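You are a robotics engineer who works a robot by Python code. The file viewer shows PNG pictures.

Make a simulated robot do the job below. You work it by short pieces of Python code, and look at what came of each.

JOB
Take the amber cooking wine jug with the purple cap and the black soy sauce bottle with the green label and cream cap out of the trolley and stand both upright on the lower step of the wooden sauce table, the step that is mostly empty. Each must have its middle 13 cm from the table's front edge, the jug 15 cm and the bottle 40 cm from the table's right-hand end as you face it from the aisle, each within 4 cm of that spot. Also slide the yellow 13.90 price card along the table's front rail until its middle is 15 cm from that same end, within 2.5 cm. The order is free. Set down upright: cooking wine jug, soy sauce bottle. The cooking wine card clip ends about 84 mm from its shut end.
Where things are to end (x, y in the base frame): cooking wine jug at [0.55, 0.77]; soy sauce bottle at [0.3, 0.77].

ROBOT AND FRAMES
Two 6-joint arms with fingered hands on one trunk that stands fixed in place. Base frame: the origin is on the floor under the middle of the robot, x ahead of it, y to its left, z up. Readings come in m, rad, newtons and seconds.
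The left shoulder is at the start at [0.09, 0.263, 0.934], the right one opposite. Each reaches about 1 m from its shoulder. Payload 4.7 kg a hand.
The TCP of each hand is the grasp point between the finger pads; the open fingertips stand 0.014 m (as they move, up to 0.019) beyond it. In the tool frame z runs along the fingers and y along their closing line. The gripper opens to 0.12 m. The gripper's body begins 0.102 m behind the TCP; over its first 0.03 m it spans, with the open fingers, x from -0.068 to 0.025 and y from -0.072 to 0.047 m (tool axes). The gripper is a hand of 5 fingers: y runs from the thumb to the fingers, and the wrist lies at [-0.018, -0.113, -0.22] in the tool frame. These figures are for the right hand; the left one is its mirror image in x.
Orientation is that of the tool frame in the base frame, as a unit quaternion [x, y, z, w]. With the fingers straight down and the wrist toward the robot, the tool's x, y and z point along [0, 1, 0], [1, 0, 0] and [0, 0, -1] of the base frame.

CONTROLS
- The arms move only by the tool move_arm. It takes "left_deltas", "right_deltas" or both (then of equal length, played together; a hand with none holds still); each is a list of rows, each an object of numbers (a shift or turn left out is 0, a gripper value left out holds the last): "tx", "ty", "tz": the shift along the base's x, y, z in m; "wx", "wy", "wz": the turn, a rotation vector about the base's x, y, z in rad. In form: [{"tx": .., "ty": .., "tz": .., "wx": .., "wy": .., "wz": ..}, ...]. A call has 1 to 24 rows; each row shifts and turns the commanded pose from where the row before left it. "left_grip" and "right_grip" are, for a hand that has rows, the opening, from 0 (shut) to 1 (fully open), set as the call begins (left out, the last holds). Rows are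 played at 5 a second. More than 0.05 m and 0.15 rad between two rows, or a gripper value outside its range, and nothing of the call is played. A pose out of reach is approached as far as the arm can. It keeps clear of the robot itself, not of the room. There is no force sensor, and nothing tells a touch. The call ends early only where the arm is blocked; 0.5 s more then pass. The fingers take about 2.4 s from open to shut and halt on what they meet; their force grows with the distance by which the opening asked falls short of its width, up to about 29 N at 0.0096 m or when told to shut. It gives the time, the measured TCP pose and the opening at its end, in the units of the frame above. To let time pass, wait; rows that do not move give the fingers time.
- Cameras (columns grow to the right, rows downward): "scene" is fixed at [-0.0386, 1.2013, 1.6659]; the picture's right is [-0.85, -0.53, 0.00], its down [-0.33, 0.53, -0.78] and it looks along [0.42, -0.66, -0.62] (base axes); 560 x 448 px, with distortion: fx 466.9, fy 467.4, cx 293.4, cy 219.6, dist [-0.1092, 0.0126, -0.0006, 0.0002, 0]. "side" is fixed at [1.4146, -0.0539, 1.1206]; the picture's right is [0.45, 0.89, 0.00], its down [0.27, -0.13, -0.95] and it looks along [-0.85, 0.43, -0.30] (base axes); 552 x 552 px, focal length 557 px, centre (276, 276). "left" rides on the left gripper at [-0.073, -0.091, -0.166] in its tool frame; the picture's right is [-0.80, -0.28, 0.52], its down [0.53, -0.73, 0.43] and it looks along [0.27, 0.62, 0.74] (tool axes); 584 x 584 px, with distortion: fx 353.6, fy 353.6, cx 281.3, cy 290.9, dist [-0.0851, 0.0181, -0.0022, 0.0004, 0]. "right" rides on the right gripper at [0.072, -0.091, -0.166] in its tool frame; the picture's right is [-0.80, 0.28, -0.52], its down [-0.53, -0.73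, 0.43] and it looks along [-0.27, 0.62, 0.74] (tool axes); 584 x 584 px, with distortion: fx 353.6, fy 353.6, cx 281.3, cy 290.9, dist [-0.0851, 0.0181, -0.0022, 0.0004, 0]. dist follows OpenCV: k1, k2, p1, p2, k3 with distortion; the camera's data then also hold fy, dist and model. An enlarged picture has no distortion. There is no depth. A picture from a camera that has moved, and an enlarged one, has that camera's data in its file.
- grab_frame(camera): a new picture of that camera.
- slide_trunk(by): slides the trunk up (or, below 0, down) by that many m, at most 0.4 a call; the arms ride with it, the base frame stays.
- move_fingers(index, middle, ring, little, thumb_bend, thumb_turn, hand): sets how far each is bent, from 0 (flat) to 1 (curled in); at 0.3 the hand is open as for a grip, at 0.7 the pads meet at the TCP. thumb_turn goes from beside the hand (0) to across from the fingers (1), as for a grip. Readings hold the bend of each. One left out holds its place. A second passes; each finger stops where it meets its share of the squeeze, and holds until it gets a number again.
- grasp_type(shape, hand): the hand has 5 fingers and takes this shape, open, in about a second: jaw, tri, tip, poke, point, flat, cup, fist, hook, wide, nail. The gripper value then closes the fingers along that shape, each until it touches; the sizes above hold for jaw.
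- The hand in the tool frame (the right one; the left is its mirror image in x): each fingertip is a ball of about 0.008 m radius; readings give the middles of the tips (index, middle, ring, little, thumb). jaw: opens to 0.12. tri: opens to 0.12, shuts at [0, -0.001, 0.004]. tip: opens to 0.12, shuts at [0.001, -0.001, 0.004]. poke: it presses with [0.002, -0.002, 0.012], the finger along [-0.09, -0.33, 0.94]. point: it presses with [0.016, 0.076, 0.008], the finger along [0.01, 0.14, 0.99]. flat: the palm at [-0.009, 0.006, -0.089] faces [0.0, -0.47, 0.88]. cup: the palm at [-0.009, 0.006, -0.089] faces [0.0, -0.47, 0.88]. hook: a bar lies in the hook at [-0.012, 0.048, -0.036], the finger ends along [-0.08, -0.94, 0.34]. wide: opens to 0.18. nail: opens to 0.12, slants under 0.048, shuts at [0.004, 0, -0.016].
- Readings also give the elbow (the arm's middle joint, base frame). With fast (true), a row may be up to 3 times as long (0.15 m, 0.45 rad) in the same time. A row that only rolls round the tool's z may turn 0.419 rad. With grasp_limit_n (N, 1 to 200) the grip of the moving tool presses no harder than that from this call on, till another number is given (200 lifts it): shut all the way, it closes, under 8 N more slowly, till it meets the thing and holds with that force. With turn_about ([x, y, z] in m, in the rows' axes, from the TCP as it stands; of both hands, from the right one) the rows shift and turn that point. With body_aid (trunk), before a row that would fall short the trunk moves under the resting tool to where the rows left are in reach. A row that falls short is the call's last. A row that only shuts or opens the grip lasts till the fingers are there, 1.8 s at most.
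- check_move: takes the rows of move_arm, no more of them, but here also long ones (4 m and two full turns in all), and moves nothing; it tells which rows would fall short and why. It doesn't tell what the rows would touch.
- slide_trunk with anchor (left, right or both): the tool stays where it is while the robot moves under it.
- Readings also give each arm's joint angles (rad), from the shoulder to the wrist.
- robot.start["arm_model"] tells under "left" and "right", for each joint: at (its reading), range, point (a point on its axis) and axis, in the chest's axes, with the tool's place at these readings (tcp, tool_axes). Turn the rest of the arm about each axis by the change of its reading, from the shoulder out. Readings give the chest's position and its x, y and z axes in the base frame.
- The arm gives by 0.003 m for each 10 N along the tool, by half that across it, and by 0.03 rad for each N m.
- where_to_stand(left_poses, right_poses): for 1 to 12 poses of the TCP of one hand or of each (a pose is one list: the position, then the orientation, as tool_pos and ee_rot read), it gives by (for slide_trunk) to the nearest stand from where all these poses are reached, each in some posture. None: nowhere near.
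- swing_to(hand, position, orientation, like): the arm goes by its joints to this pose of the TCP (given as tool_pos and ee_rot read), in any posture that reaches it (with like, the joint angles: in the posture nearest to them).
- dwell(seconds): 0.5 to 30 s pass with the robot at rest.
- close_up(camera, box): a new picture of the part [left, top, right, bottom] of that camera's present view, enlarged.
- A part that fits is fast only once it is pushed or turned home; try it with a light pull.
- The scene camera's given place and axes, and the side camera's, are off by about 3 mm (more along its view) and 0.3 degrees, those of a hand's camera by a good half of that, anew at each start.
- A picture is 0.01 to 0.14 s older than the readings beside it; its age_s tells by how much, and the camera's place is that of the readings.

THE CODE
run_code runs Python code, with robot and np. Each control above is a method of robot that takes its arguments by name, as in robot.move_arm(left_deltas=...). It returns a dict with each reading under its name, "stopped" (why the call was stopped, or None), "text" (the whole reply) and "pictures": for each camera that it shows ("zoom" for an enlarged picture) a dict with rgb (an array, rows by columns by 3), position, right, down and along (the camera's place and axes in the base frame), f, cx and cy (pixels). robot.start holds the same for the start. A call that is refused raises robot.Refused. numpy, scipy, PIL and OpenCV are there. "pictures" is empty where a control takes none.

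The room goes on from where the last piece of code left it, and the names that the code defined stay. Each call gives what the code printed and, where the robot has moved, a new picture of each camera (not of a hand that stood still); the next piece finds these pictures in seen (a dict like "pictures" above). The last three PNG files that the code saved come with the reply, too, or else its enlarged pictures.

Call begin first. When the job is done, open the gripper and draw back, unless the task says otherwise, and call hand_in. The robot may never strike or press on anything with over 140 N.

Request:
begin()

```text
The code runs in /workdir/runs/start0.
time: 0.0
left_tool_pos: [0.2839, 0.4268, 1.1129]
left_ee_rot: [0.707, 0.707, -0.001, 0.0]
left_finger_gap: 0.1195
left_shape: jaw
left_bend: [0.3, 0.3, 0.3, 0.3, 0.3, 0.97]
left_fingertips: [[-0.0071, 0.068, 0.0044], [0.0132, 0.0688, 0.0052], [0.033, 0.0687, -0.0006], [0.0509, 0.0669, -0.0222], [-0.0002, -0.0692, 0.0033]]
left_joint angles: [1.134, 2.11, 0.0, 2.073, -0.929, 1.745, -2.398]
left_elbow: [0.0091, 0.6378, 1.1261]
right_tool_pos: [0.7064, 0.064, 1.1843]
right_ee_rot: [0.707, 0.707, -0.001, 0.0]
right_finger_gap: 0.1194
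right_shape: jaw
right_bend: [0.3, 0.3, 0.3, 0.3, 0.3, 0.97]
right_fingertips: [[0.0072, 0.068, 0.0037], [-0.0127, 0.0688, 0.0043], [-0.0335, 0.0687, -0.0001], [-0.0511, 0.0662, -0.0223], [0.0002, -0.069, 0.0037]]
right_joint angles: [2.105, 0.086, 0.0, 0.614, 0.225, -1.991, 0.496]
right_elbow: [0.4303, -0.1014, 1.1559]
trunk travel left (down, up): [-0.398, 0.542]
chest position: [0.0023, 0.0024, 0.9204]
chest axes: [[1.0, 0.0004, -0.003], [-0.0004, 1.0, -0.0025], [0.003, 0.0025, 1.0]]
at 0 s; pictures: scene, right, left, side
```

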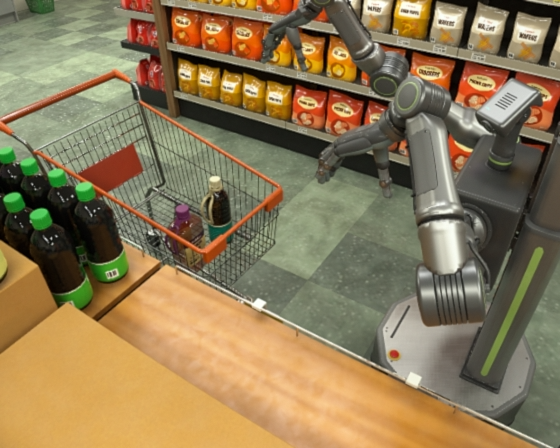

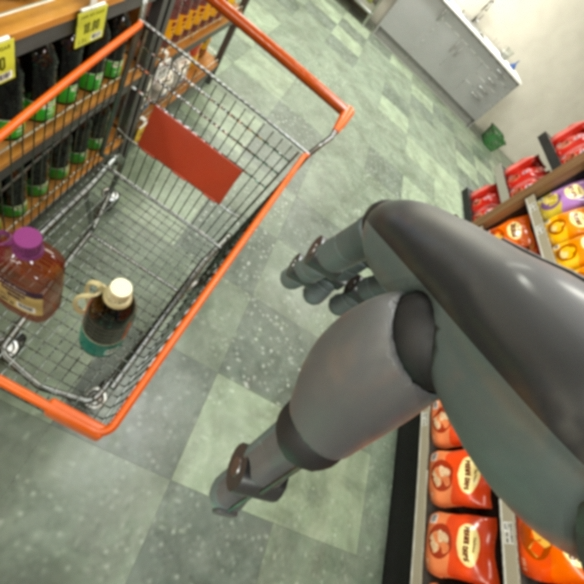

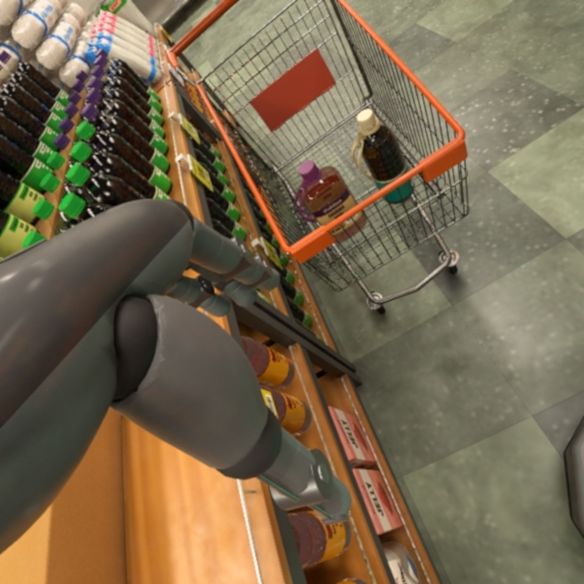

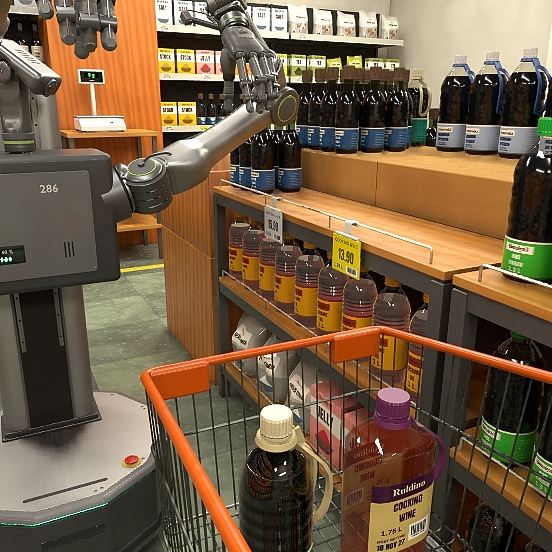

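```python
import numpy as np, json
from PIL import Image
print(robot.start.keys())
for k,v in robot.start['pictures'].items():
    print(k,{a:(b if a!='rgb' else b.shape) for a,b in v.items()})
print(robot.start['arm_model'])
r=robot.close_up(camera='side',box=[200,360,480,552]); Image.fromarray(r['pictures']['zoom']['rgb']).save('a.png')
print({a:(b if a!='rgb' else b.shape) for a,b in r['pictures']['zoom'].items()})
r=robot.close_up(camera='side',box=[290,180,490,340]); Image.fromarray(r['pictures']['zoom']['rgb']).save('b.png')
r=robot.close_up(camera='scene',box=[120,150,300,330]); Image.fromarray(r['pictures']['zoom']['rgb']).save('c.png')
```

```text
dict_keys(['stopped', 'text', 'time', 'left_tool_pos', 'left_ee_rot', 'left_finger_gap', 'left_shape', 'left_bend', 'left_fingertips', 'left_joint angles', 'left_elbow', 'right_tool_pos', 'right_ee_rot', 'right_finger_gap', 'right_shape', 'right_bend', 'right_fingertips', 'right_joint angles', 'right_elbow', 'trunk travel left (down, up)', 'chest position', 'chest axes', 'pictures', 'arm_model'])
scene {'position': array([-0.0386,  1.2013,  1.6659]), 'right': array([-0.8457, -0.5336,  0.    ]), 'down': array([-0.3316,  0.5256, -0.7835]), 'along': array([ 0.4181, -0.6626, -0.6214]), 'f': 466.9, 'cx': 293.4, 'cy': 219.6, 'fy': 467.4, 'dist': array([-0.1092,  0.0126, -0.0006,  0.0002,  0.    ]), 'model': 'radial', 'age_s': 0.109, 'rgb': (448, 560, 3)}
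right {'position': array([0.6157, 0.1352, 1.35  ]), 'right': array([ 0.2804, -0.8028,  0.5262]), 'down': array([-0.7334, -0.5328, -0.4222]), 'along': array([ 0.6192, -0.2676, -0.7382]), 'f': 353.6, 'cx': 281.3, 'cy': 290.9, 'fy': 353.6, 'dist': array([-0.0851,  0.0181, -0.0022,  0.0004,  0.    ]), 'model': 'radial', 'age_s': 0.1, 'rgb': (584, 584, 3)}
left {'position': array([0.1929, 0.3546, 1.2811]), 'right': array([-0.2784, -0.8047, -0.5244]), 'down': array([-0.7335,  0.5306, -0.4248]), 'along': array([ 0.6201,  0.2664, -0.7379]), 'f': 353.6, 'cx': 281.3, 'cy': 290.9, 'fy': 353.6, 'dist': array([-0.0851,  0.0181, -0.0022,  0.0004,  0.    ]), 'model': 'radial', 'age_s': 0.105, 'rgb': (584, 584, 3)}
side {'position': array([ 1.4146, -0.0539,  1.1206]), 'right': array([0.45 , 0.893, 0.   ]), 'down': array([ 0.2652, -0.1337, -0.9549]), 'along': array([-0.8527,  0.4297, -0.297 ]), 'f': 557.0, 'cx': 276.0, 'cy': 276.0, 'age_s': 0.104, 'rgb': (552, 552, 3)}
{'left': {'at': [1.13481, 2.11028, 0.0, 2.07363, -0.92852, 1.74481, -2.39791], 'range': [[-1.15192, 2.96706], [-0.40143, 2.56563], [0.0, 0.0], [0.03491, 2.51327], [-2.86234, 2.86234], [-2.00713, 2.00713], [-3.00197, 3.00197]], 'point': [[0.0672, 0.1889, 0.001], [0.0874, 0.2607, 0.0136], [0.0597, 0.3756, 0.0628], [0.0087, 0.6351, 0.2058], [0.0583, 0.5865, 0.2901], [0.163, 0.4382, 0.4174], [0.1963, 0.4384, 0.3736]], 'axis': [[0.0009, -0.9546, -0.2979], [0.4197, -0.2701, 0.8666], [0.0, 0.0, 0.0], [0.8816, 0.3487, -0.3183], [-0.4719, 0.6692, -0.574], [0.5383, 0.7344, 0.4135], [-0.6059, -0.0038, 0.7955]], 'slides': [False, False, False, False, False, False, False], 'tcp': [0.2775, 0.4213, 0.1976], 'tool_axes': [[-0.0004, 1.0, 0.0044], [1.0, 0.0003, 0.0052], [0.0052, 0.0044, -1.0]]}, 'right': {'at': [2.10522, 0.08587, 0.0, 0.6147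, 0.22497, -1.99229, 0.49532], 'range': [[-1.15192, 2.96706], [-0.40143, 2.56563], [0.0, 0.0], [0.03491, 2.51327], [-2.86234, 2.86234], [-2.00713, 2.00713], [-3.00197, 3.00197]], 'point': [[0.0672, -0.1936, 0.0], [0.0863, -0.2593, 0.0321], [0.1939, -0.2146, 0.0854], [0.4283, -0.1021, 0.2364], [0.4983, -0.0573, 0.3073], [0.5849, 0.0382, 0.4877], [0.6182, 0.0383, 0.4439]], 'axis': [[-0.0009, -0.9561, 0.2931], [0.5118, -0.2522, -0.8212], [0.0, 0.0, 0.0], [0.1817, -0.9025, 0.3904], [0.3908, 0.4306, 0.8136], [0.3784, -0.8809, 0.2845], [0.6059, 0.0033, -0.7956]], 'slides': [False, False, False, False, False, False, False], 'tcp': [0.6994, 0.0569, 0.268], 'tool_axes': [[-0.0003, 1.0, 0.0039], [1.0, 0.0003, 0.0051], [0.0051, 0.0039, -1.0]]}}
{'position': array([ 1.4146, -0.0539,  1.1206]), 'right': array([0.45 , 0.893, 0.   ]), 'down': array([ 0.2652, -0.1337, -0.9549]), 'along': array([-0.8527,  0.4297, -0.297 ]), 'f': 1098.0, 'cx': 149.8, 'cy': 7.9, 'age_s': 0.104, 'rgb': (552, 552, 3)}
at 0 s; pictures: a.png, b.png, c.png
```

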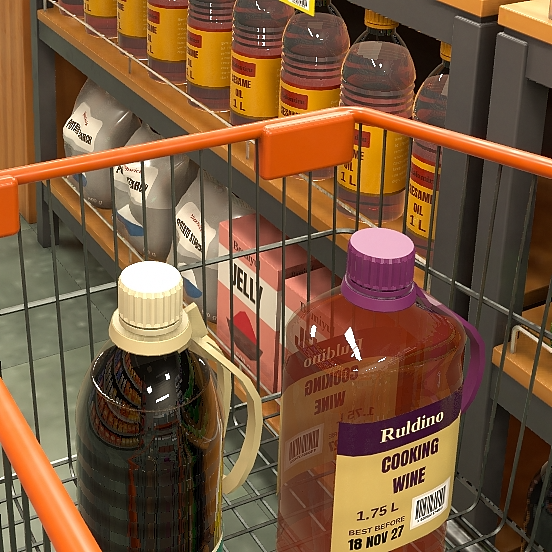

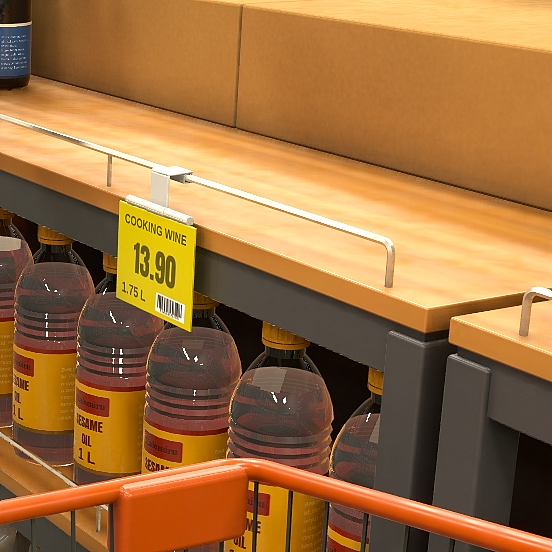

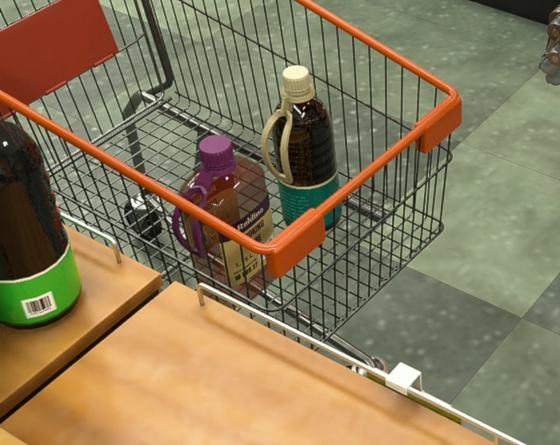

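```python
import cv2
from scipy.spatial.transform import Rotation as Rot
np.set_printoptions(precision=4,suppress=True)
def K(c): return np.array([[c['f'],0,c['cx']],[0,c.get('fy',c['f']),c['cy']],[0,0,1.]])
def ray(c,u,v):
    if 'dist' in c and c['dist'] is not None:
        p=cv2.undistortPoints(np.array([[[u,v]]],float),K(c),np.array(c['dist'],float))[0,0]
    else: p=[(u-c['cx'])/c['f'],(v-c['cy'])/c.get('fy',c['f'])]
    d=np.array(c['right'])*p[0]+np.array(c['down'])*p[1]+np.array(c['along'])
    return np.array(c['position']),d/np.linalg.norm(d)
def proj(c,P):
    P=np.atleast_2d(np.array(P,float))-c['position']
    Q=np.stack([P@c['right'],P@c['down'],P@c['along']],1)
    d=np.array(c['dist'],float) if 'dist' in c else np.zeros(5)
    return cv2.projectPoints(Q,np.zeros(3),np.zeros(3),K(c),d)[0][:,0]
def tri(*obs):
    A=np.zeros((3,3));b=np.zeros(3);rs=[]
    for c,u,v in obs:
        o,d=ray(c,u,v);M=np.eye(3)-np.outer(d,d);A+=M;b+=M@o;rs.append((o,M))
    P=np.linalg.solve(A,b)
    return P,[round(float(np.linalg.norm(M@(P-o))),4) for o,M in rs]
def onplane(c,u,v,ax,val):
    o,d=ray(c,u,v);return o+d*(val-o[ax])/d[ax]
Z={}
def zoom(cam,box,name):
    r=robot.close_up(camera=cam,box=box);c=r['pictures']['zoom'];Z[name]=c
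    Image.fromarray(c['rgb']).save(name+'.png');return c
S0=robot.start['pictures']
zoom('side',[200,360,480,552],'a');zoom('side',[290,180,490,340],'b');zoom('scene',[120,150,300,330],'c')
print('jug cap',tri((Z['a'],381,241),(Z['c'],215,144)))
print('soy cap',tri((Z['a'],150,276),(Z['c'],295,73)))
print('jug cap',tri((Z['a'],381,241),(Z['c'],215,144),(S0['right'],27,237),(S0['left'],307,166)))
print('soy cap',tri((Z['a'],150,276),(Z['c'],295,73),(S0['right'],121,288),(S0['left'],365,116)))
print('rail foot',tri((Z['b'],389,286),(Z['c'],201,305)))
print('table corner',tri((Z['b'],427,309),(Z['c'],176,282)))
print('clip',tri((Z['b'],172,170),(Z['c'],404,374)))
print('trolley corner near table',tri((Z['a'],356,113),(Z['c'],268,250)))
print('trolley corner far',tri((S0['side'],146,375),(Z['c'],458,95)))
zoom('right',[0,200,200,400],'d');zoom('left',[270,90,450,270],'e');zoom('side',[320,205,380,285],'f')
```

```text
jug cap (array([0.9077, 0.375 , 0.7584]), [0.0024, 0.0024])
soy cap (array([0.9081, 0.2053, 0.7775]), [0.0036, 0.0036])
jug cap (array([0.9093, 0.3715, 0.7582]), [0.002, 0.0045, 0.0036, 0.0028])
soy cap (array([0.9086, 0.2023, 0.7766]), [0.0029, 0.0055, 0.0046, 0.0005])
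rail foot (array([0.6515, 0.6568, 0.8334]), [0.0015, 0.0015])
table corner (array([0.6995, 0.6451, 0.8317]), [0.0007, 0.0007])
clip (array([0.4022, 0.6464, 0.8682]), [0.0001, 0.0001])
trolley corner near table (array([0.7148, 0.4964, 0.7548]), [0.0004, 0.0004])
trolley corner far (array([0.7024, 0.1018, 0.7544]), [0.0015, 0.0015])
at 0 s; pictures: d.png, e.png, f.png
```

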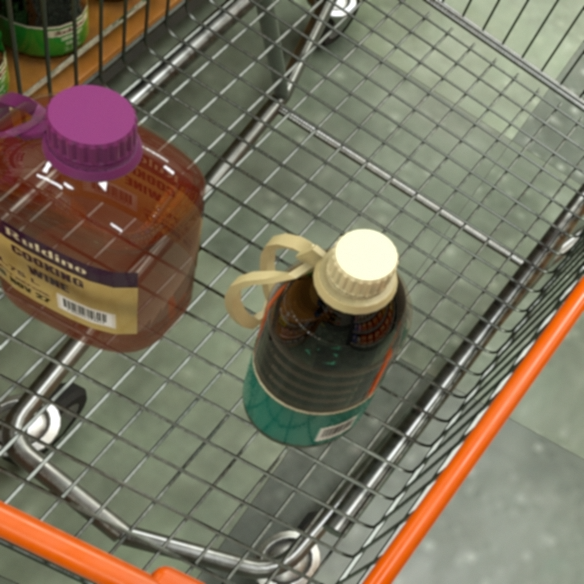

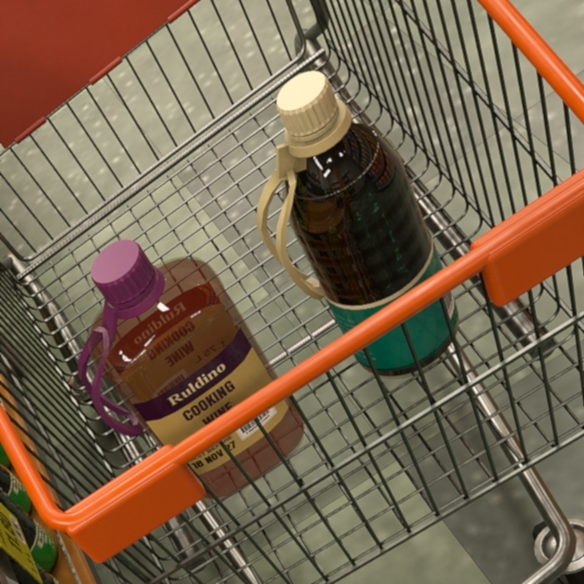

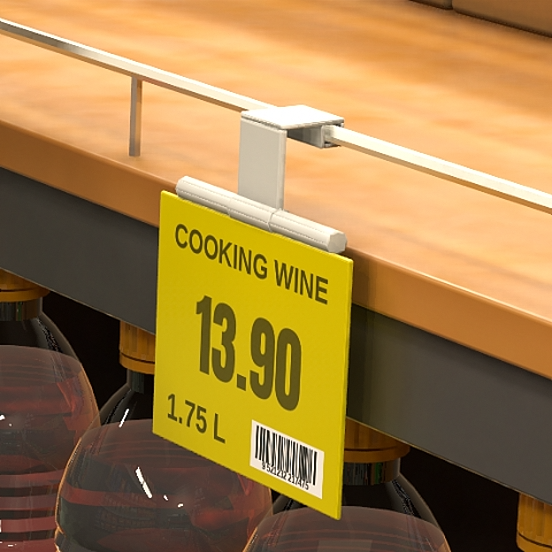

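```python
zoom('side',[235,395,345,505],'g');zoom('side',[345,380,455,490],'h');zoom('scene',[150,165,250,265],'i')
for n in 'gh': print(Z[n]['f'],Z[n]['cx'],Z[n]['cy'])
for P in ([0.909,0.203,0.777],[0.909,0.372,0.758]):
    print((np.array(P)-Z['g']['position'])@Z['g']['along'])
```

```text
2795.0 205.7 -597.2
2795.0 -346.3 -521.9
0.64356425
0.7218265500000001
at 0 s; pictures: g.png, h.png, i.png
```

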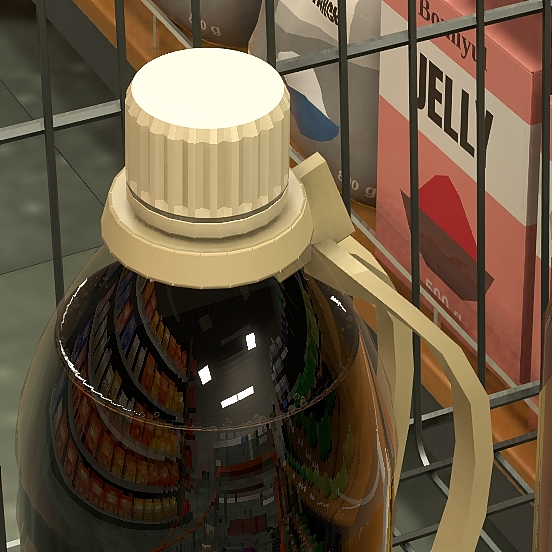

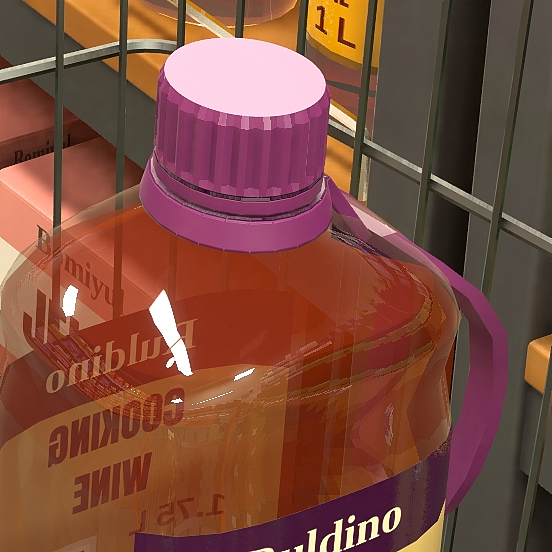

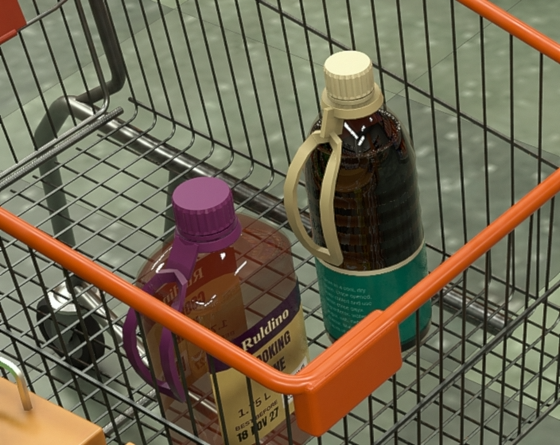

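```python
zoom('scene',[225,270,300,345],'j');zoom('side',[325,205,375,255],'k');zoom('scene',[150,225,240,315],'l')
for n in 'jkl': print(Z[n]['f'],Z[n]['cx'],Z[n]['cy'],Z[n]['rgb'].shape)
```

```text
2727.9 462.6 -294.6 (445, 560, 3)
6149.0 -541.0 783.8 (552, 552, 3)
2276.0 765.4 -26.6 (445, 560, 3)
at 0 s; pictures: j.png, k.png, l.png
```

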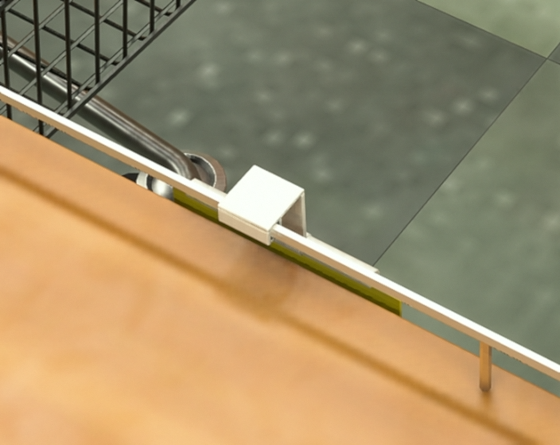

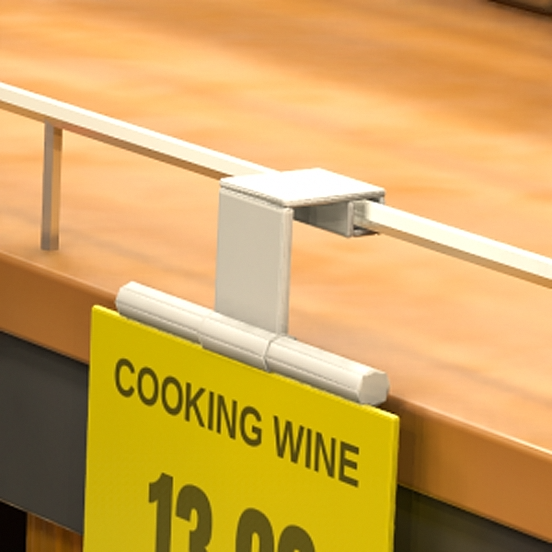

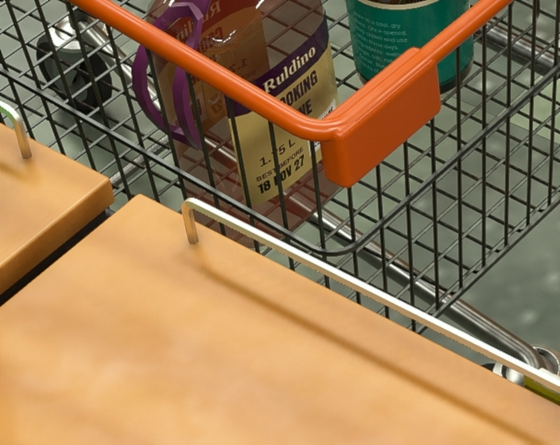

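```python
j,k=Z['j'],Z['k']
print('front +x',tri((j,254,165),(k,284,203)))
print('front -x',tri((j,304,189),(k,221,180)))
print('back +x',tri((j,219,205),(k,384,189)))
print('back -x',tri((j,269,231),(k,319,168)))
print('post foot',tri((j,485,388),(k,49,248)))
print('card top -x',tri((j,402,303),(k,93,306)))
print('table corner',tri((Z['l'],138,194),(Z['b'],427,309)))
print('rail foot',tri((Z['l'],193,241),(Z['b'],389,286)))
print('card +x top',onplane(k,397,415,1,0.635),'card -x top',onplane(k,93,306,1,0.635))
# bottle bottoms / overlay
st={'last':robot.start}
def R_(hand): return Rot.from_quat(st['last'][hand+'_ee_rot'])
def P_(hand): return np.array(st['last'][hand+'_tool_pos'])
def rep(r,hand):
    st['last']=r
    print('t',r['time'],'stopped',r['stopped'],hand,np.array(r[hand+'_tool_pos']),np.array(r[hand+'_ee_rot']),'gap',r[hand+'_finger_gap'],'elbow',r[hand+'_elbow'],'chest z',r['chest position'][2])
def rows_to(p0,R0,p1,R1,step=0.04,astep=0.12,n=None):
    dp=np.array(p1)-p0;w=(R1*R0.inv()).as_rotvec()
    if n is None: n=max(1,int(np.ceil(max(np.linalg.norm(dp)/step,np.linalg.norm(w)/astep))))
    return [dict(tx=dp[0]/n,ty=dp[1]/n,tz=dp[2]/n,wx=w[0]/n,wy=w[1]/n,wz=w[2]/n) for i in range(n)]
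def fl(rows): return [{a:float(b) for a,b in r.items()} for r in rows]
def play(hand,rows,**kw):
    rows=fl(rows)
    for i in range(0,len(rows),24):
        r=robot.move_arm(**{hand+'_deltas':rows[i:i+24]},**kw);rep(r,hand)
        if r['stopped']: print(r['text']);break
    return r
def go(hand,p,R=None,step=0.04,astep=0.12,**kw):
    R=R if R is not None else R_(hand)
    return play(hand,rows_to(P_(hand),R_(hand),p,R,step,astep),**kw)
def chk(hand,way):
    p,R=P_(hand),R_(hand);rows=[]
    for p1,R1 in way:
        rows+=rows_to(p,R,p1,R1,0.15,0.4);p,R=np.array(p1),R1
    r=robot.check_move(**{hand+'_deltas':fl(rows)});print(r['text']);return r
RD=Rot.from_matrix(np.array([[0,1,0],[1,0,0],[0,0,-1.]]).T)
def Ry(yaw,pitch=0,roll=0): # pitch>0: fingers lean forward
    return Rot.from_euler('z',yaw,degrees=True)*Rot.from_euler('y',-pitch,degrees=True)*Rot.from_euler('x',roll,degrees=True)*RD
chk('left',[([0.40,0.64,1.0],RD),([0.40,0.64,0.86],RD),([0.55,0.64,0.86],RD),([0.55,0.64,1.0],RD),([0.909,0.372,0.95],RD),([0.909,0.372,0.74],RD)])
chk('right',[([0.6,-0.25,1.1],RD)])
```

```text
front +x (array([0.4137, 0.6353, 0.8671]), [0.0007, 0.0007])
front -x (array([0.3902, 0.6355, 0.8675]), [0.0004, 0.0004])
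back +x (array([0.413 , 0.6595, 0.8676]), [0.0005, 0.0005])
back -x (array([0.3894, 0.6599, 0.8676]), [0.0004, 0.0004])
post foot (array([0.2955, 0.6551, 0.833 ]), [0.0006, 0.0006])
card top -x (array([0.344 , 0.6366, 0.8316]), [0.0013, 0.0013])
table corner (array([0.7006, 0.6449, 0.8321]), [0.0014, 0.0014])
rail foot (array([0.6512, 0.6562, 0.8334]), [0.0009, 0.0009])
card +x top [0.4544 0.635  0.8329] card -x top [0.3441 0.635  0.8322]
left hand would fall short: row 1, 2, 3, 4, 5, 6, 7, 8, 9, 10, 11, 12 (row 1: the arm can't take that pose from this posture; short by 0.123 m and 0.0 rad; another posture of the arm reaches the last pose; with body_aid the robot looks for a place from which the rows are in reach)
left fingertips at the last pose, as now bent (base frame): [[0.977, 0.364, 0.739], [0.977, 0.384, 0.738], [0.978, 0.404, 0.743], [0.976, 0.422, 0.765], [0.84, 0.371, 0.74]]
right hand would fall short: row 1, 2, 3 (row 1: joint 5 at its end (1 is at the shoulder); short by 0.106 m and 0.0 rad; the last pose is in reach with the trunk moved by 0.5 m; with body_aid the robot looks for a place from which the rows are in reach)
right fingertips at the last pose, as now bent (base frame): [[0.666, -0.246, 1.097], [0.667, -0.266, 1.096], [0.668, -0.286, 1.101], [0.665, -0.304, 1.123], [0.529, -0.253, 1.097]]
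at 0 s; pictures: scene, side
```

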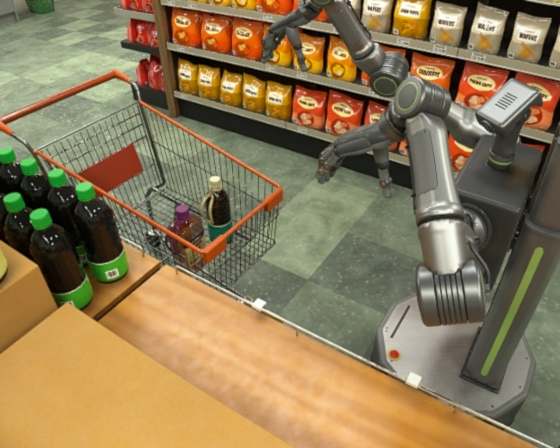

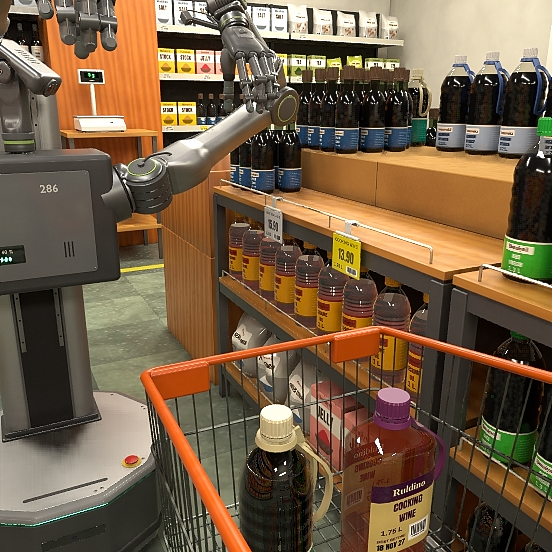

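```python
from scipy.optimize import least_squares
AM=robot.start['arm_model']
IDX=[0,1,3,4,5,6]
def fk(hand,q,chest=None,full=False):
    m=AM[hand];Rm=np.eye(3);t=np.zeros(3);pts=[];axs=[]
    for i in range(7):
        p=np.array(m['point'][i]);pts.append(Rm@p+t)
        a=np.array(m['axis'][i]);axs.append(Rm@a)
        if i==2: continue
        a=a/np.linalg.norm(a)
        Ri=cv2.Rodrigues(a*(q[i]-m['at'][i]))[0]
        t=Rm@(p-Ri@p)+t;Rm=Rm@Ri
    tcp=Rm@np.array(m['tcp'])+t;A=Rm@np.array(m['tool_axes']).T
    C=np.array(robot.start['chest axes']).T;c=np.array(robot.start['chest position']).copy()
    if chest is not None: c[2]=chest
    if full: return C@tcp+c,C@A,np.array([C@p+c for p in pts]),np.array([C@a for a in axs])
    return C@tcp+c,C@A
for h in ('left','right'):
    print(fk(h,robot.start[h+'_joint angles'],full=True)[:3])
def ik(hand,p,R,q0,chest):
    rg=np.array(AM[hand]['range'])[IDX];Rt=R.as_matrix();q=np.array(q0,float)
    for it in range(60):
        P,A,pts,axs=fk(hand,q,chest,True)
        e=np.r_[np.array(p)-P,0.3*Rot.from_matrix(Rt@A.T).as_rotvec()]
        if np.linalg.norm(e)<1e-4:break
        J=np.array([np.r_[np.cross(axs[i],P-pts[i]),0.3*axs[i]] for i in IDX]).T
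        dq=J.T@np.linalg.solve(J@J.T+1e-4*np.eye(6),e)
        dq*=min(1,0.4/np.abs(dq).max())
        q[IDX]=np.clip(q[IDX]+dq,rg[:,0],rg[:,1])
    return q,np.linalg.norm(e)
def margin(hand,q):
    rg=np.array(AM[hand]['range'])[IDX];return np.minimum(q[IDX]-rg[:,0],rg[:,1]-q[IDX]).min()
rng=np.random.default_rng(0)
def allik(hand,p,R,chest,n=14):
    rg=np.array(AM[hand]['range']);sol=[]
    for i in range(n):
        q,e=ik(hand,p,R,rng.uniform(rg[:,0],rg[:,1]),chest)
        if e<1e-3 and not any(np.abs(q-s).max()<0.05 for s in sol): sol.append(q)
    return sol
import time;t0=time.time()
for ch in (0.92,1.1,1.25,1.4):
  for nm,p in (('card',[0.40,0.64,0.86]),('jug',[0.909,0.372,0.74]),('soy',[0.909,0.203,0.76]),('jugP',[0.55,0.77,1.1]),('soyP',[0.3,0.77,1.12])):
    print(ch,nm,[(np.round(q[IDX],2).tolist(),round(margin('left',q),2)) for q in allik('left',p,RD,ch)])
print(time.time()-t0)
```

```text
(array([0.2805, 0.4245, 1.1161]), array([[-0.0013,  1.    ,  0.0017],
       [ 1.    ,  0.0012,  0.0016],
       [ 0.0016,  0.0017, -1.    ]]), array([[0.0694, 0.1913, 0.9207],
       [0.0896, 0.2632, 0.9331],
       [0.0621, 0.3782, 0.9821],
       [0.0115, 0.638 , 1.1246],
       [0.0615, 0.5897, 1.2089],
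       [0.1667, 0.4419, 1.3363],
       [0.1999, 0.442 , 1.2923]]))
(array([0.7029, 0.0602, 1.186 ]), array([[-0.0001,  1.    ,  0.0024],
       [ 1.    ,  0.0001,  0.0023],
       [ 0.0023,  0.0024, -1.    ]]), array([[ 0.0696, -0.1912,  0.9207],
       [ 0.0888, -0.2568,  0.9529],
       [ 0.1966, -0.2119,  1.0057],
       [ 0.4314, -0.099 ,  1.1557],
       [ 0.5017, -0.054 ,  1.2262],
       [ 0.589 ,  0.0419,  1.4061],
       [ 0.6222,  0.0419,  1.3622]]))
0.92 card []
0.92 jug [([1.19, 0.49, 0.82, 0.41, -1.4, 0.0], np.float64(0.61))]
0.92 soy [([1.26, 0.26, 0.9, 0.21, -1.49, 0.19], np.float64(0.52))]
0.92 jugP [([1.58, 1.36, 0.65, 0.76, -1.98, -0.56], np.float64(0.03)), ([1.58, 1.36, 0.65, -2.38, 1.98, 2.59], np.float64(0.03))]
0.92 soyP []
1.1 card []
1.1 jug [([1.03, 0.41, 0.66, 0.39, -1.07, -0.05], np.float64(0.63))]
1.1 soy [([1.07, 0.18, 0.8, 0.14, -1.19, 0.18], np.float64(0.58))]
1.1 jugP [([0.62, 1.59, 1.16, 1.55, -1.51, -0.24], np.float64(0.5)), ([-0.5, 2.26, 1.09, -0.34, 0.9, 2.46], np.float64(0.31)), ([-0.5, 2.26, 1.09, 2.8, -0.9, -0.68], np.float64(0.07)), ([0.62, 1.59, 1.16, -1.59, 1.51, 2.91], np.float64(0.1))]
1.1 soyP []
1.25 card [([-0.59, 1.56, 1.94, -2.1, 0.42, -2.63], np.float64(0.37)), ([-0.59, 1.56, 1.94, 1.04, -0.42, 0.51], np.float64(0.56))]
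1.25 jug []
1.25 soy []
1.25 jugP [([-0.82, 2.26, 1.25, 0.02, 0.58, 2.14], np.float64(0.3)), ([0.19, 1.58, 1.31, 1.67, -1.12, -0.22], np.float64(0.89)), ([0.19, 1.58, 1.31, -1.47, 1.12, 2.92], np.float64(0.08))]
1.25 soyP []
1.4 card [([-0.36, 1.02, 1.69, 1.02, -0.64, -0.01], np.float64(0.79))]
1.4 jug []
1.4 soy []
1.4 jugP [([0.11, 1.36, 1.3, 1.5, -0.99, -0.28], np.float64(1.02))]
1.4 soyP []
20.017401933670044
at 0 s; pictures: none, as the robot has not moved
```

```python
sc,sd=S0['scene'],S0['side']
print('snack shelf base',onplane(sc,330,153,2,0),onplane(sc,180,115,2,0))
print('step base',onplane(Z['b'],237,127,2,0.832),onplane(Z['b'],540,207,2,0.832),onplane(sc,97,321,2,0.832))
print('blue bottles base',onplane(sd,289,192,2,0.832),onplane(sd,263,194,2,0.832))
print('green bottle',tri((sc,85,188),(sd,547,120)), onplane(sc,112,275,2,0.832))
print('white clip',tri((sc,413,379),(sd,275,198)))
print('trolley rim rear',tri((sc,117,73),(S0['right'],347,112)))
qs=np.array([1.0,0.8,0,1.0,0.5,-1.2,0])
for nm,p,chs,yaws in (('card',[0.40,0.64,0.86],(1.1,1.25,1.35,1.45),(0,30,60,90)),('card2',[0.55,0.64,0.86],(1.1,1.25,1.35,1.45),(0,)),('jug',[0.909,0.372,0.74],(0.92,1.0,1.1),(-20,0,20)),('jugP',[0.55,0.77,1.1],(1.25,1.35,1.45),(0,45,70,90)),('soyP',[0.3,0.77,1.12],(1.25,1.35,1.45),(0,45,70,90))):
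  for ch in chs:
    for y in yaws:
      q,e=ik('left',p,Ry(y),qs,ch)
      print(nm,ch,y,np.round(q[IDX],2),'m %.2f e %.3f'%(margin('left',q),e),'elbow',np.round(fk('left',q,ch,True)[2][3],2))
```

```text
snack shelf base [ 1.2661 -1.348   0.    ] [ 2.5918 -1.2391  0.    ]
step base [0.1014 0.9352 0.832 ] [0.5198 0.9336 0.832 ] [0.7046 0.8711 0.832 ]
blue bottles base [-0.2495  0.834   0.832 ] [-0.25    0.7368  0.832 ]
green bottle (array([0.7905, 0.7435, 1.0955]), [0.0019, 0.0019]) [0.7915 0.7497 0.832 ]
white clip (array([0.0328, 0.643 , 0.8652]), [0.0037, 0.0037])
trolley rim rear (array([ 1.6031, -0.0008,  0.9555]), [0.0003, 0.0003])
card 1.1 0 [-0.26  1.64  2.06  1.42 -0.76  0.35] m 0.46 e 0.123 elbow [0.07 0.69 1.12]
card 1.1 30 [-0.21  1.63  2.24  1.21 -1.08  0.99] m 0.28 e 0.158 elbow [0.08 0.69 1.12]
card 1.1 60 [-0.62  2.18  2.25  0.97 -0.91  2.11] m 0.26 e 0.060 elbow [0.16 0.63 1.31]
card 1.1 90 [-0.01  1.5   2.21  0.96 -1.96  2.08] m 0.05 e 0.000 elbow [0.1  0.69 1.07]
card 1.25 0 [-0.59  1.56  1.94  1.04 -0.42  0.51] m 0.56 e 0.000 elbow [0.01 0.69 1.25]
card 1.25 30 [-0.5   1.45  2.09  0.59 -0.9   1.27] m 0.42 e 0.000 elbow [0.   0.69 1.21]
card 1.25 60 [-0.28  1.23  2.15  0.51 -1.49  1.55] m 0.36 e 0.000 elbow [0.02 0.67 1.11]
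card 1.25 90 [-0.07  1.04  2.09  0.43 -1.98  1.81] m 0.03 e 0.000 elbow [0.08 0.64 1.03]
card 1.35 0 [-0.41  1.16  1.79  1.03 -0.63  0.14] m 0.72 e 0.000 elbow [-0.02  0.65  1.19]
card 1.35 30 [-0.38  1.07  1.93  0.48 -0.95  0.94] m 0.58 e 0.000 elbow [-0.02  0.64  1.16]
card 1.35 60 [-0.26  0.93  1.99  0.27 -1.41  1.35] m 0.53 e 0.000 elbow [0.01 0.61 1.1 ]
card 1.35 90 [-0.11  0.81  1.93  0.17 -1.82  1.67] m 0.18 e 0.000 elbow [0.06 0.58 1.06]
card 1.45 0 [-0.31  0.91  1.56  1.03 -0.63 -0.16] m 0.84 e 0.000 elbow [-0.01  0.6   1.2 ]
card 1.45 30 [-0.32  0.82  1.71  0.39 -0.83  0.73] m 0.81 e 0.000 elbow [-0.02  0.58  1.17]
card 1.45 60 [-0.24  0.72  1.76  0.1  -1.22  1.23] m 0.76 e 0.000 elbow [0.   0.55 1.13]
card 1.45 90 [-0.11  0.64  1.7  -0.01 -1.6   1.61] m 0.41 e 0.000 elbow [0.06 0.52 1.11]
card2 1.1 0 [ 0.05  1.48  1.76  1.34 -1.01  0.24] m 0.76 e 0.000 elbow [0.11 0.69 1.06]
card2 1.25 0 [ 0.02  1.14  1.65  1.09 -0.98  0.1 ] m 0.86 e 0.000 elbow [0.11 0.66 1.07]
card2 1.35 0 [ 0.03  0.95  1.5   0.99 -0.91 -0.07] m 1.02 e 0.000 elbow [0.11 0.61 1.1 ]
card2 1.45 0 [ 0.07  0.79  1.25  0.98 -0.79 -0.29] m 1.19 e 0.000 elbow [0.13 0.57 1.15]
jug 0.92 -20 [ 1.26  0.53  0.62  0.66 -1.35 -0.42] m 0.59 e 0.000 elbow [0.5  0.39 0.87]
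jug 0.92 0 [ 1.19  0.49  0.82  0.41 -1.4   0.  ] m 0.61 e 0.000 elbow [0.49 0.38 0.84]
jug 0.92 20 [ 1.19  0.44  0.87  0.15 -1.47  0.36] m 0.54 e 0.000 elbow [0.5  0.36 0.83]
jug 1.0 -20 [ 1.17  0.5   0.6   0.66 -1.23 -0.46] m 0.56 e 0.000 elbow [0.49 0.38 0.91]
jug 1.0 0 [ 1.1   0.46  0.8   0.4  -1.28 -0.01] m 0.73 e 0.000 elbow [0.48 0.38 0.88]
jug 1.0 20 [ 1.1   0.4   0.85  0.13 -1.35  0.38] m 0.66 e 0.000 elbow [0.48 0.35 0.87]
jug 1.1 -20 [ 1.15  0.45  0.35  0.71 -1.   -0.61] m 0.31 e 0.000 elbow [0.49 0.37 1.  ]
jug 1.1 0 [ 1.03  0.41  0.66  0.39 -1.07 -0.05] m 0.63 e 0.000 elbow [0.47 0.36 0.94]
jug 1.1 20 [ 1.03  0.35  0.72  0.1  -1.14  0.39] m 0.68 e 0.000 elbow [0.47 0.34 0.93]
jugP 1.25 0 [ 0.19  1.58  1.31  1.67 -1.12 -0.22] m 0.89 e 0.000 elbow [0.13 0.69 1.26]
jugP 1.25 45 [ 0.23  1.54  1.56  1.07 -1.36  0.85] m 0.65 e 0.000 elbow [0.14 0.69 1.25]
jugP 1.25 70 [ 0.42  1.38  1.57  0.76 -1.76  1.16] m 0.25 e 0.000 elbow [0.19 0.68 1.2 ]
jugP 1.25 90 [ 0.56  1.25  1.49  0.52 -2.01  1.32] m 0.00 e 0.008 elbow [0.24 0.65 1.17]
jugP 1.35 0 [ 0.12  1.44  1.32  1.57 -1.02 -0.25] m 0.99 e 0.000 elbow [0.12 0.69 1.3 ]
jugP 1.35 45 [ 0.14  1.39  1.57  0.91 -1.27  0.87] m 0.73 e 0.000 elbow [0.13 0.69 1.28]
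jugP 1.35 70 [ 0.29  1.26  1.57  0.65 -1.64  1.2 ] m 0.36 e 0.000 elbow [0.18 0.67 1.24]
jugP 1.35 90 [ 0.42  1.15  1.5   0.46 -1.9   1.39] m 0.11 e 0.000 elbow [0.22 0.65 1.21]
jugP 1.45 0 [ 0.11  1.27  1.26  1.45 -0.96 -0.33] m 1.05 e 0.000 elbow [0.13 0.67 1.33]
jugP 1.45 45 [ 0.11  1.21  1.51  0.74 -1.19  0.83] m 0.81 e 0.000 elbow [0.13 0.67 1.3 ]
jugP 1.45 70 [ 0.22  1.11  1.51  0.5  -1.52  1.19] m 0.48 e 0.000 elbow [0.17 0.64 1.27]
jugP 1.45 90 [ 0.34  1.02  1.43  0.35 -1.76  1.4 ] m 0.25 e 0.000 elbow [0.21 0.62 1.26]
soyP 1.25 0 [-0.21  1.97  1.95  1.65 -0.72  0.33] m 0.57 e 0.293 elbow [0.11 0.66 1.41]
soyP 1.25 45 [-0.18  2.01  2.21  1.41 -1.05  1.16] m 0.30 e 0.308 elbow [0.11 0.65 1.43]
soyP 1.25 70 [-0.17  1.8   2.21  1.29 -1.42  1.63] m 0.30 e 0.268 elbow [0.09 0.68 1.34]
soyP 1.25 90 [ 0.03  1.72  2.13  1.26 -1.85  1.97] m 0.16 e 0.178 elbow [0.1  0.69 1.31]
soyP 1.35 0 [-1.06  1.99  1.36  2.86 -0.49 -1.33] m 0.00 e 0.185 elbow [0.11 0.67 1.48]
soyP 1.35 45 [-0.39  1.67  2.17  1.36 -0.93  0.92] m 0.35 e 0.325 elbow [0.06 0.69 1.39]
soyP 1.35 70 [-0.29  1.65  2.18  1.17 -1.38  1.57] m 0.34 e 0.228 elbow [0.07 0.69 1.38]
soyP 1.35 90 [-0.7   2.1   2.1   1.23 -1.03  2.2 ] m 0.42 e 0.158 elbow [0.14 0.65 1.53]
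soyP 1.45 0 [-1.15  1.94  1.43  2.86 -0.44 -1.85] m 0.00 e 0.201 elbow [0.09 0.67 1.57]
soyP 1.45 45 [-1.    1.89  1.88  0.9  -0.34  1.52] m 0.15 e 0.134 elbow [0.07 0.68 1.56]
soyP 1.45 70 [-1.15  2.22  2.04  0.85 -0.44  2.28] m 0.00 e 0.166 elbow [0.2  0.64 1.61]
soyP 1.45 90 [-0.53  1.61  2.02  0.91 -1.35  2.04] m 0.50 e 0.057 elbow [0.03 0.69 1.47]
at 0 s; pictures: none, as the robot has not moved
```

```python
def _prep(hand):
    m=AM[hand];out=[]
    for i in IDX:
        a=np.array(m['axis'][i]);a/=np.linalg.norm(a)
        Kx=np.array([[0,-a[2],a[1]],[a[2],0,-a[0]],[-a[1],a[0],0]])
        out.append((np.array(m['point'][i]),a,Kx,Kx@Kx,m['at'][i]))
    return out
PREP={h:_prep(h) for h in ('left','right')}
CA=np.array(robot.start['chest axes']).T;C0=np.array(robot.start['chest position'])
def bfk(hand,Q,ch):
    N=len(Q);Rm=np.tile(CA,(N,1,1));t=np.tile(C0,(N,1));t[:,2]=ch;pts=[];axs=[]
    for i,(p,a,Kx,K2,at) in enumerate(PREP[hand]):
        pts.append(Rm@p+t);axs.append(Rm@a)
        th=(Q[:,i]-at)[:,None,None]
        Ri=np.eye(3)+np.sin(th)*Kx+(1-np.cos(th))*K2
        t=np.einsum('nij,nj->ni',Rm,p-Ri@p)+t;Rm=Rm@Ri
    return Rm@np.array(AM[hand]['tcp'])+t,Rm@np.array(AM[hand]['tool_axes']).T,np.stack(pts,1),np.stack(axs,1)
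def bik(hand,P,Rt,Q,ch,it=60):
    rg=np.array(AM[hand]['range'])[IDX];Q=Q.copy()
    for k in range(it):
        p,A,pts,axs=bfk(hand,Q,ch)
        e=np.concatenate([P-p,0.3*Rot.from_matrix(Rt@A.transpose(0,2,1)).as_rotvec()],1)
        J=np.concatenate([np.cross(axs,p[:,None]-pts),0.3*axs],2).transpose(0,2,1)
        lam=(1e-5+0.5*(e**2).sum(1))[:,None,None]
        dq=np.einsum('nji,nj->ni',J,np.linalg.solve(J@J.transpose(0,2,1)+lam*np.eye(6),e[...,None])[...,0])
        Q=np.clip(Q+dq,rg[:,0],rg[:,1])
    smin=np.linalg.svd(J,compute_uv=False)[:,-1]
    return Q,np.linalg.norm(e,axis=1),np.minimum(Q-rg[:,0],rg[:,1]-Q).min(1),smin,pts
q6=qs[IDX]
def table(p,chs,yaws,pitch,q0=q6,hand='left'):
    G=[(c,y) for c in chs for y in yaws]
    Q,e,m,s,pts=bik(hand,np.array(p),np.array([Ry(y,pitch).as_matrix() for c,y in G]),np.tile(q0,(len(G),1)),np.array([c for c,y in G]),100)
    print('p',p,'pitch',pitch,'yaws',yaws)
    for i,c in enumerate(chs):
        print(c,' | '.join(('m%.2f s%.3f'%(m[i*len(yaws)+k],s[i*len(yaws)+k]) if e[i*len(yaws)+k]<1e-3 else '  -- %.3f  '%e[i*len(yaws)+k]) for k in range(len(yaws))))
for pitch in (0,20,40):
    table([0.3,0.77,1.12],(0.7,0.8,0.9,1.0,1.1,1.2,1.3,1.4,1.46),(-30,0,30,60,75,90,105,120,150),pitch)
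for y in (0,45,90,120):
    print(y,robot.where_to_stand(left_poses=[[0.3,0.77,1.12]+Ry(y).as_quat().tolist()])['text'])
```

```text
p [0.3, 0.77, 1.12] pitch 0 yaws (-30, 0, 30, 60, 75, 90, 105, 120, 150)
0.7   -- 0.128   |   -- 0.062   |   -- 0.075   |   -- 0.009   |   -- 0.013   |   -- 0.007   |   -- 0.002   |   -- 0.045   |   -- 0.085  
0.8   -- 0.104   |   -- 0.056   |   -- 0.135   |   -- 0.141   |   -- 0.137   |   -- 0.130   |   -- 0.122   |   -- 0.115   |   -- 0.108  
0.9 m0.02 s0.024 |   -- 0.030   |   -- 0.050   |   -- 0.061   |   -- 0.066   |   -- 0.058   |   -- 0.044   |   -- 0.197   |   -- 0.188  
1.0   -- 0.048   |   -- 0.078   |   -- 0.096   |   -- 0.092   |   -- 0.093   |   -- 0.099   |   -- 0.104   |   -- 0.104   |   -- 0.239  
1.1   -- 0.082   |   -- 0.123   |   -- 0.147   |   -- 0.137   |   -- 0.121   |   -- 0.104   |   -- 0.096   |   -- 0.096   |   -- 0.092  
1.2   -- 0.096   |   -- 0.140   |   -- 0.170   |   -- 0.156   |   -- 0.136   |   -- 0.113   |   -- 0.090   |   -- 0.070   |   -- 0.080  
1.3   -- 0.098   |   -- 0.131   |   -- 0.161   |   -- 0.140   |   -- 0.118   |   -- 0.095   |   -- 0.076   |   -- 0.060   |   -- 0.021  
1.4   -- 0.091   |   -- 0.110   |   -- 0.112   |   -- 0.093   |   -- 0.077   |   -- 0.060   |   -- 0.045   |   -- 0.021   | m0.08 s0.049
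1.46   -- 0.069   |   -- 0.088   |   -- 0.059   |   -- 0.055   |   -- 0.045   |   -- 0.027   | m0.47 s0.018 | m0.37 s0.051 | m0.00 s0.075
p [0.3, 0.77, 1.12] pitch 20 yaws (-30, 0, 30, 60, 75, 90, 105, 120, 150)
0.7   -- 0.097   |   -- 0.024   |   -- 0.074   |   -- 0.066   |   -- 0.049   |   -- 0.026   |   -- 0.004   | m0.02 s0.075 |   -- 0.030  
0.8   -- 0.075   |   -- 0.060   |   -- 0.073   | m0.07 s0.026 |   -- 0.140   |   -- 0.135   |   -- 0.113   |   -- 0.091   |   -- 0.078  
0.9   -- 0.027   |   -- 0.063   |   -- 0.086   |   -- 0.078   |   -- 0.084   |   -- 0.091   |   -- 0.078   |   -- 0.185   |   -- 0.162  
1.0   -- 0.062   |   -- 0.122   |   -- 0.157   |   -- 0.134   |   -- 0.119   |   -- 0.115   |   -- 0.115   |   -- 0.106   |   -- 0.233  
1.1   -- 0.095   |   -- 0.157   |   -- 0.211   |   -- 0.171   |   -- 0.138   |   -- 0.114   |   -- 0.104   |   -- 0.098   |   -- 0.281  
1.2   -- 0.131   |   -- 0.180   |   -- 0.232   |   -- 0.164   |   -- 0.128   |   -- 0.094   |   -- 0.063   |   -- 0.075   | m0.11 s0.059
1.3   -- 0.148   |   -- 0.196   |   -- 0.176   |   -- 0.119   |   -- 0.090   |   -- 0.063   |   -- 0.042   |   -- 0.076   |   -- 0.117  
1.4   -- 0.133   |   -- 0.132   |   -- 0.131   |   -- 0.062   |   -- 0.043   |   -- 0.016   | m0.10 s0.042 |   -- 0.071   |   -- 0.156  
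1.46   -- 0.102   |   -- 0.103   |   -- 0.105   |   -- 0.015   | m0.34 s0.035 | m0.31 s0.059 | m0.02 s0.070 |   -- 0.077   |   -- 0.165  
p [0.3, 0.77, 1.12] pitch 40 yaws (-30, 0, 30, 60, 75, 90, 105, 120, 150)
0.7   -- 0.053   |   -- 0.031   | m0.05 s0.031 |   -- 0.035   |   -- 0.038   |   -- 0.012   | m0.06 s0.109 | m0.14 s0.107 | m0.11 s0.052
0.8   -- 0.062   |   -- 0.046   |   -- 0.070   |   -- 0.071   |   -- 0.037   |   -- 0.033   |   -- 0.094   |   -- 0.059   |   -- 0.023  
0.9   -- 0.039   |   -- 0.110   |   -- 0.148   |   -- 0.118   |   -- 0.105   |   -- 0.109   |   -- 0.108   |   -- 0.157   |   -- 0.115  
1.0   -- 0.078   |   -- 0.152   |   -- 0.221   |   -- 0.168   |   -- 0.144   |   -- 0.134   |   -- 0.129   |   -- 0.221   |   -- 0.189  
1.1   -- 0.126   |   -- 0.187   |   -- 0.249   |   -- 0.172   |   -- 0.142   |   -- 0.123   |   -- 0.112   |   -- 0.092   |   -- 0.241  
1.2   -- 0.141   |   -- 0.197   |   -- 0.193   |   -- 0.126   |   -- 0.096   |   -- 0.075   |   -- 0.066   | m0.00 s0.039 |   -- 0.268  
1.3   -- 0.169   |   -- 0.164   |   -- 0.160   |   -- 0.067   |   -- 0.044   |   -- 0.013   |   -- 0.085   |   -- 0.129   |   -- 0.268  
1.4   -- 0.153   |   -- 0.115   |   -- 0.123   | m0.05 s0.016 | m0.23 s0.051 |   -- 0.003   |   -- 0.096   |   -- 0.162   |   -- 0.241  
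1.46   -- 0.123   | m0.09 s0.062 | m0.04 s0.077 | m0.35 s0.083 | m0.33 s0.087 | m0.10 s0.089 |   -- 0.049   |   -- 0.120   |   -- 0.213  
0 by: None
45 by: -0.1
90 by: -0.1
120 by: None
at 0 s; pictures: scene, side
```

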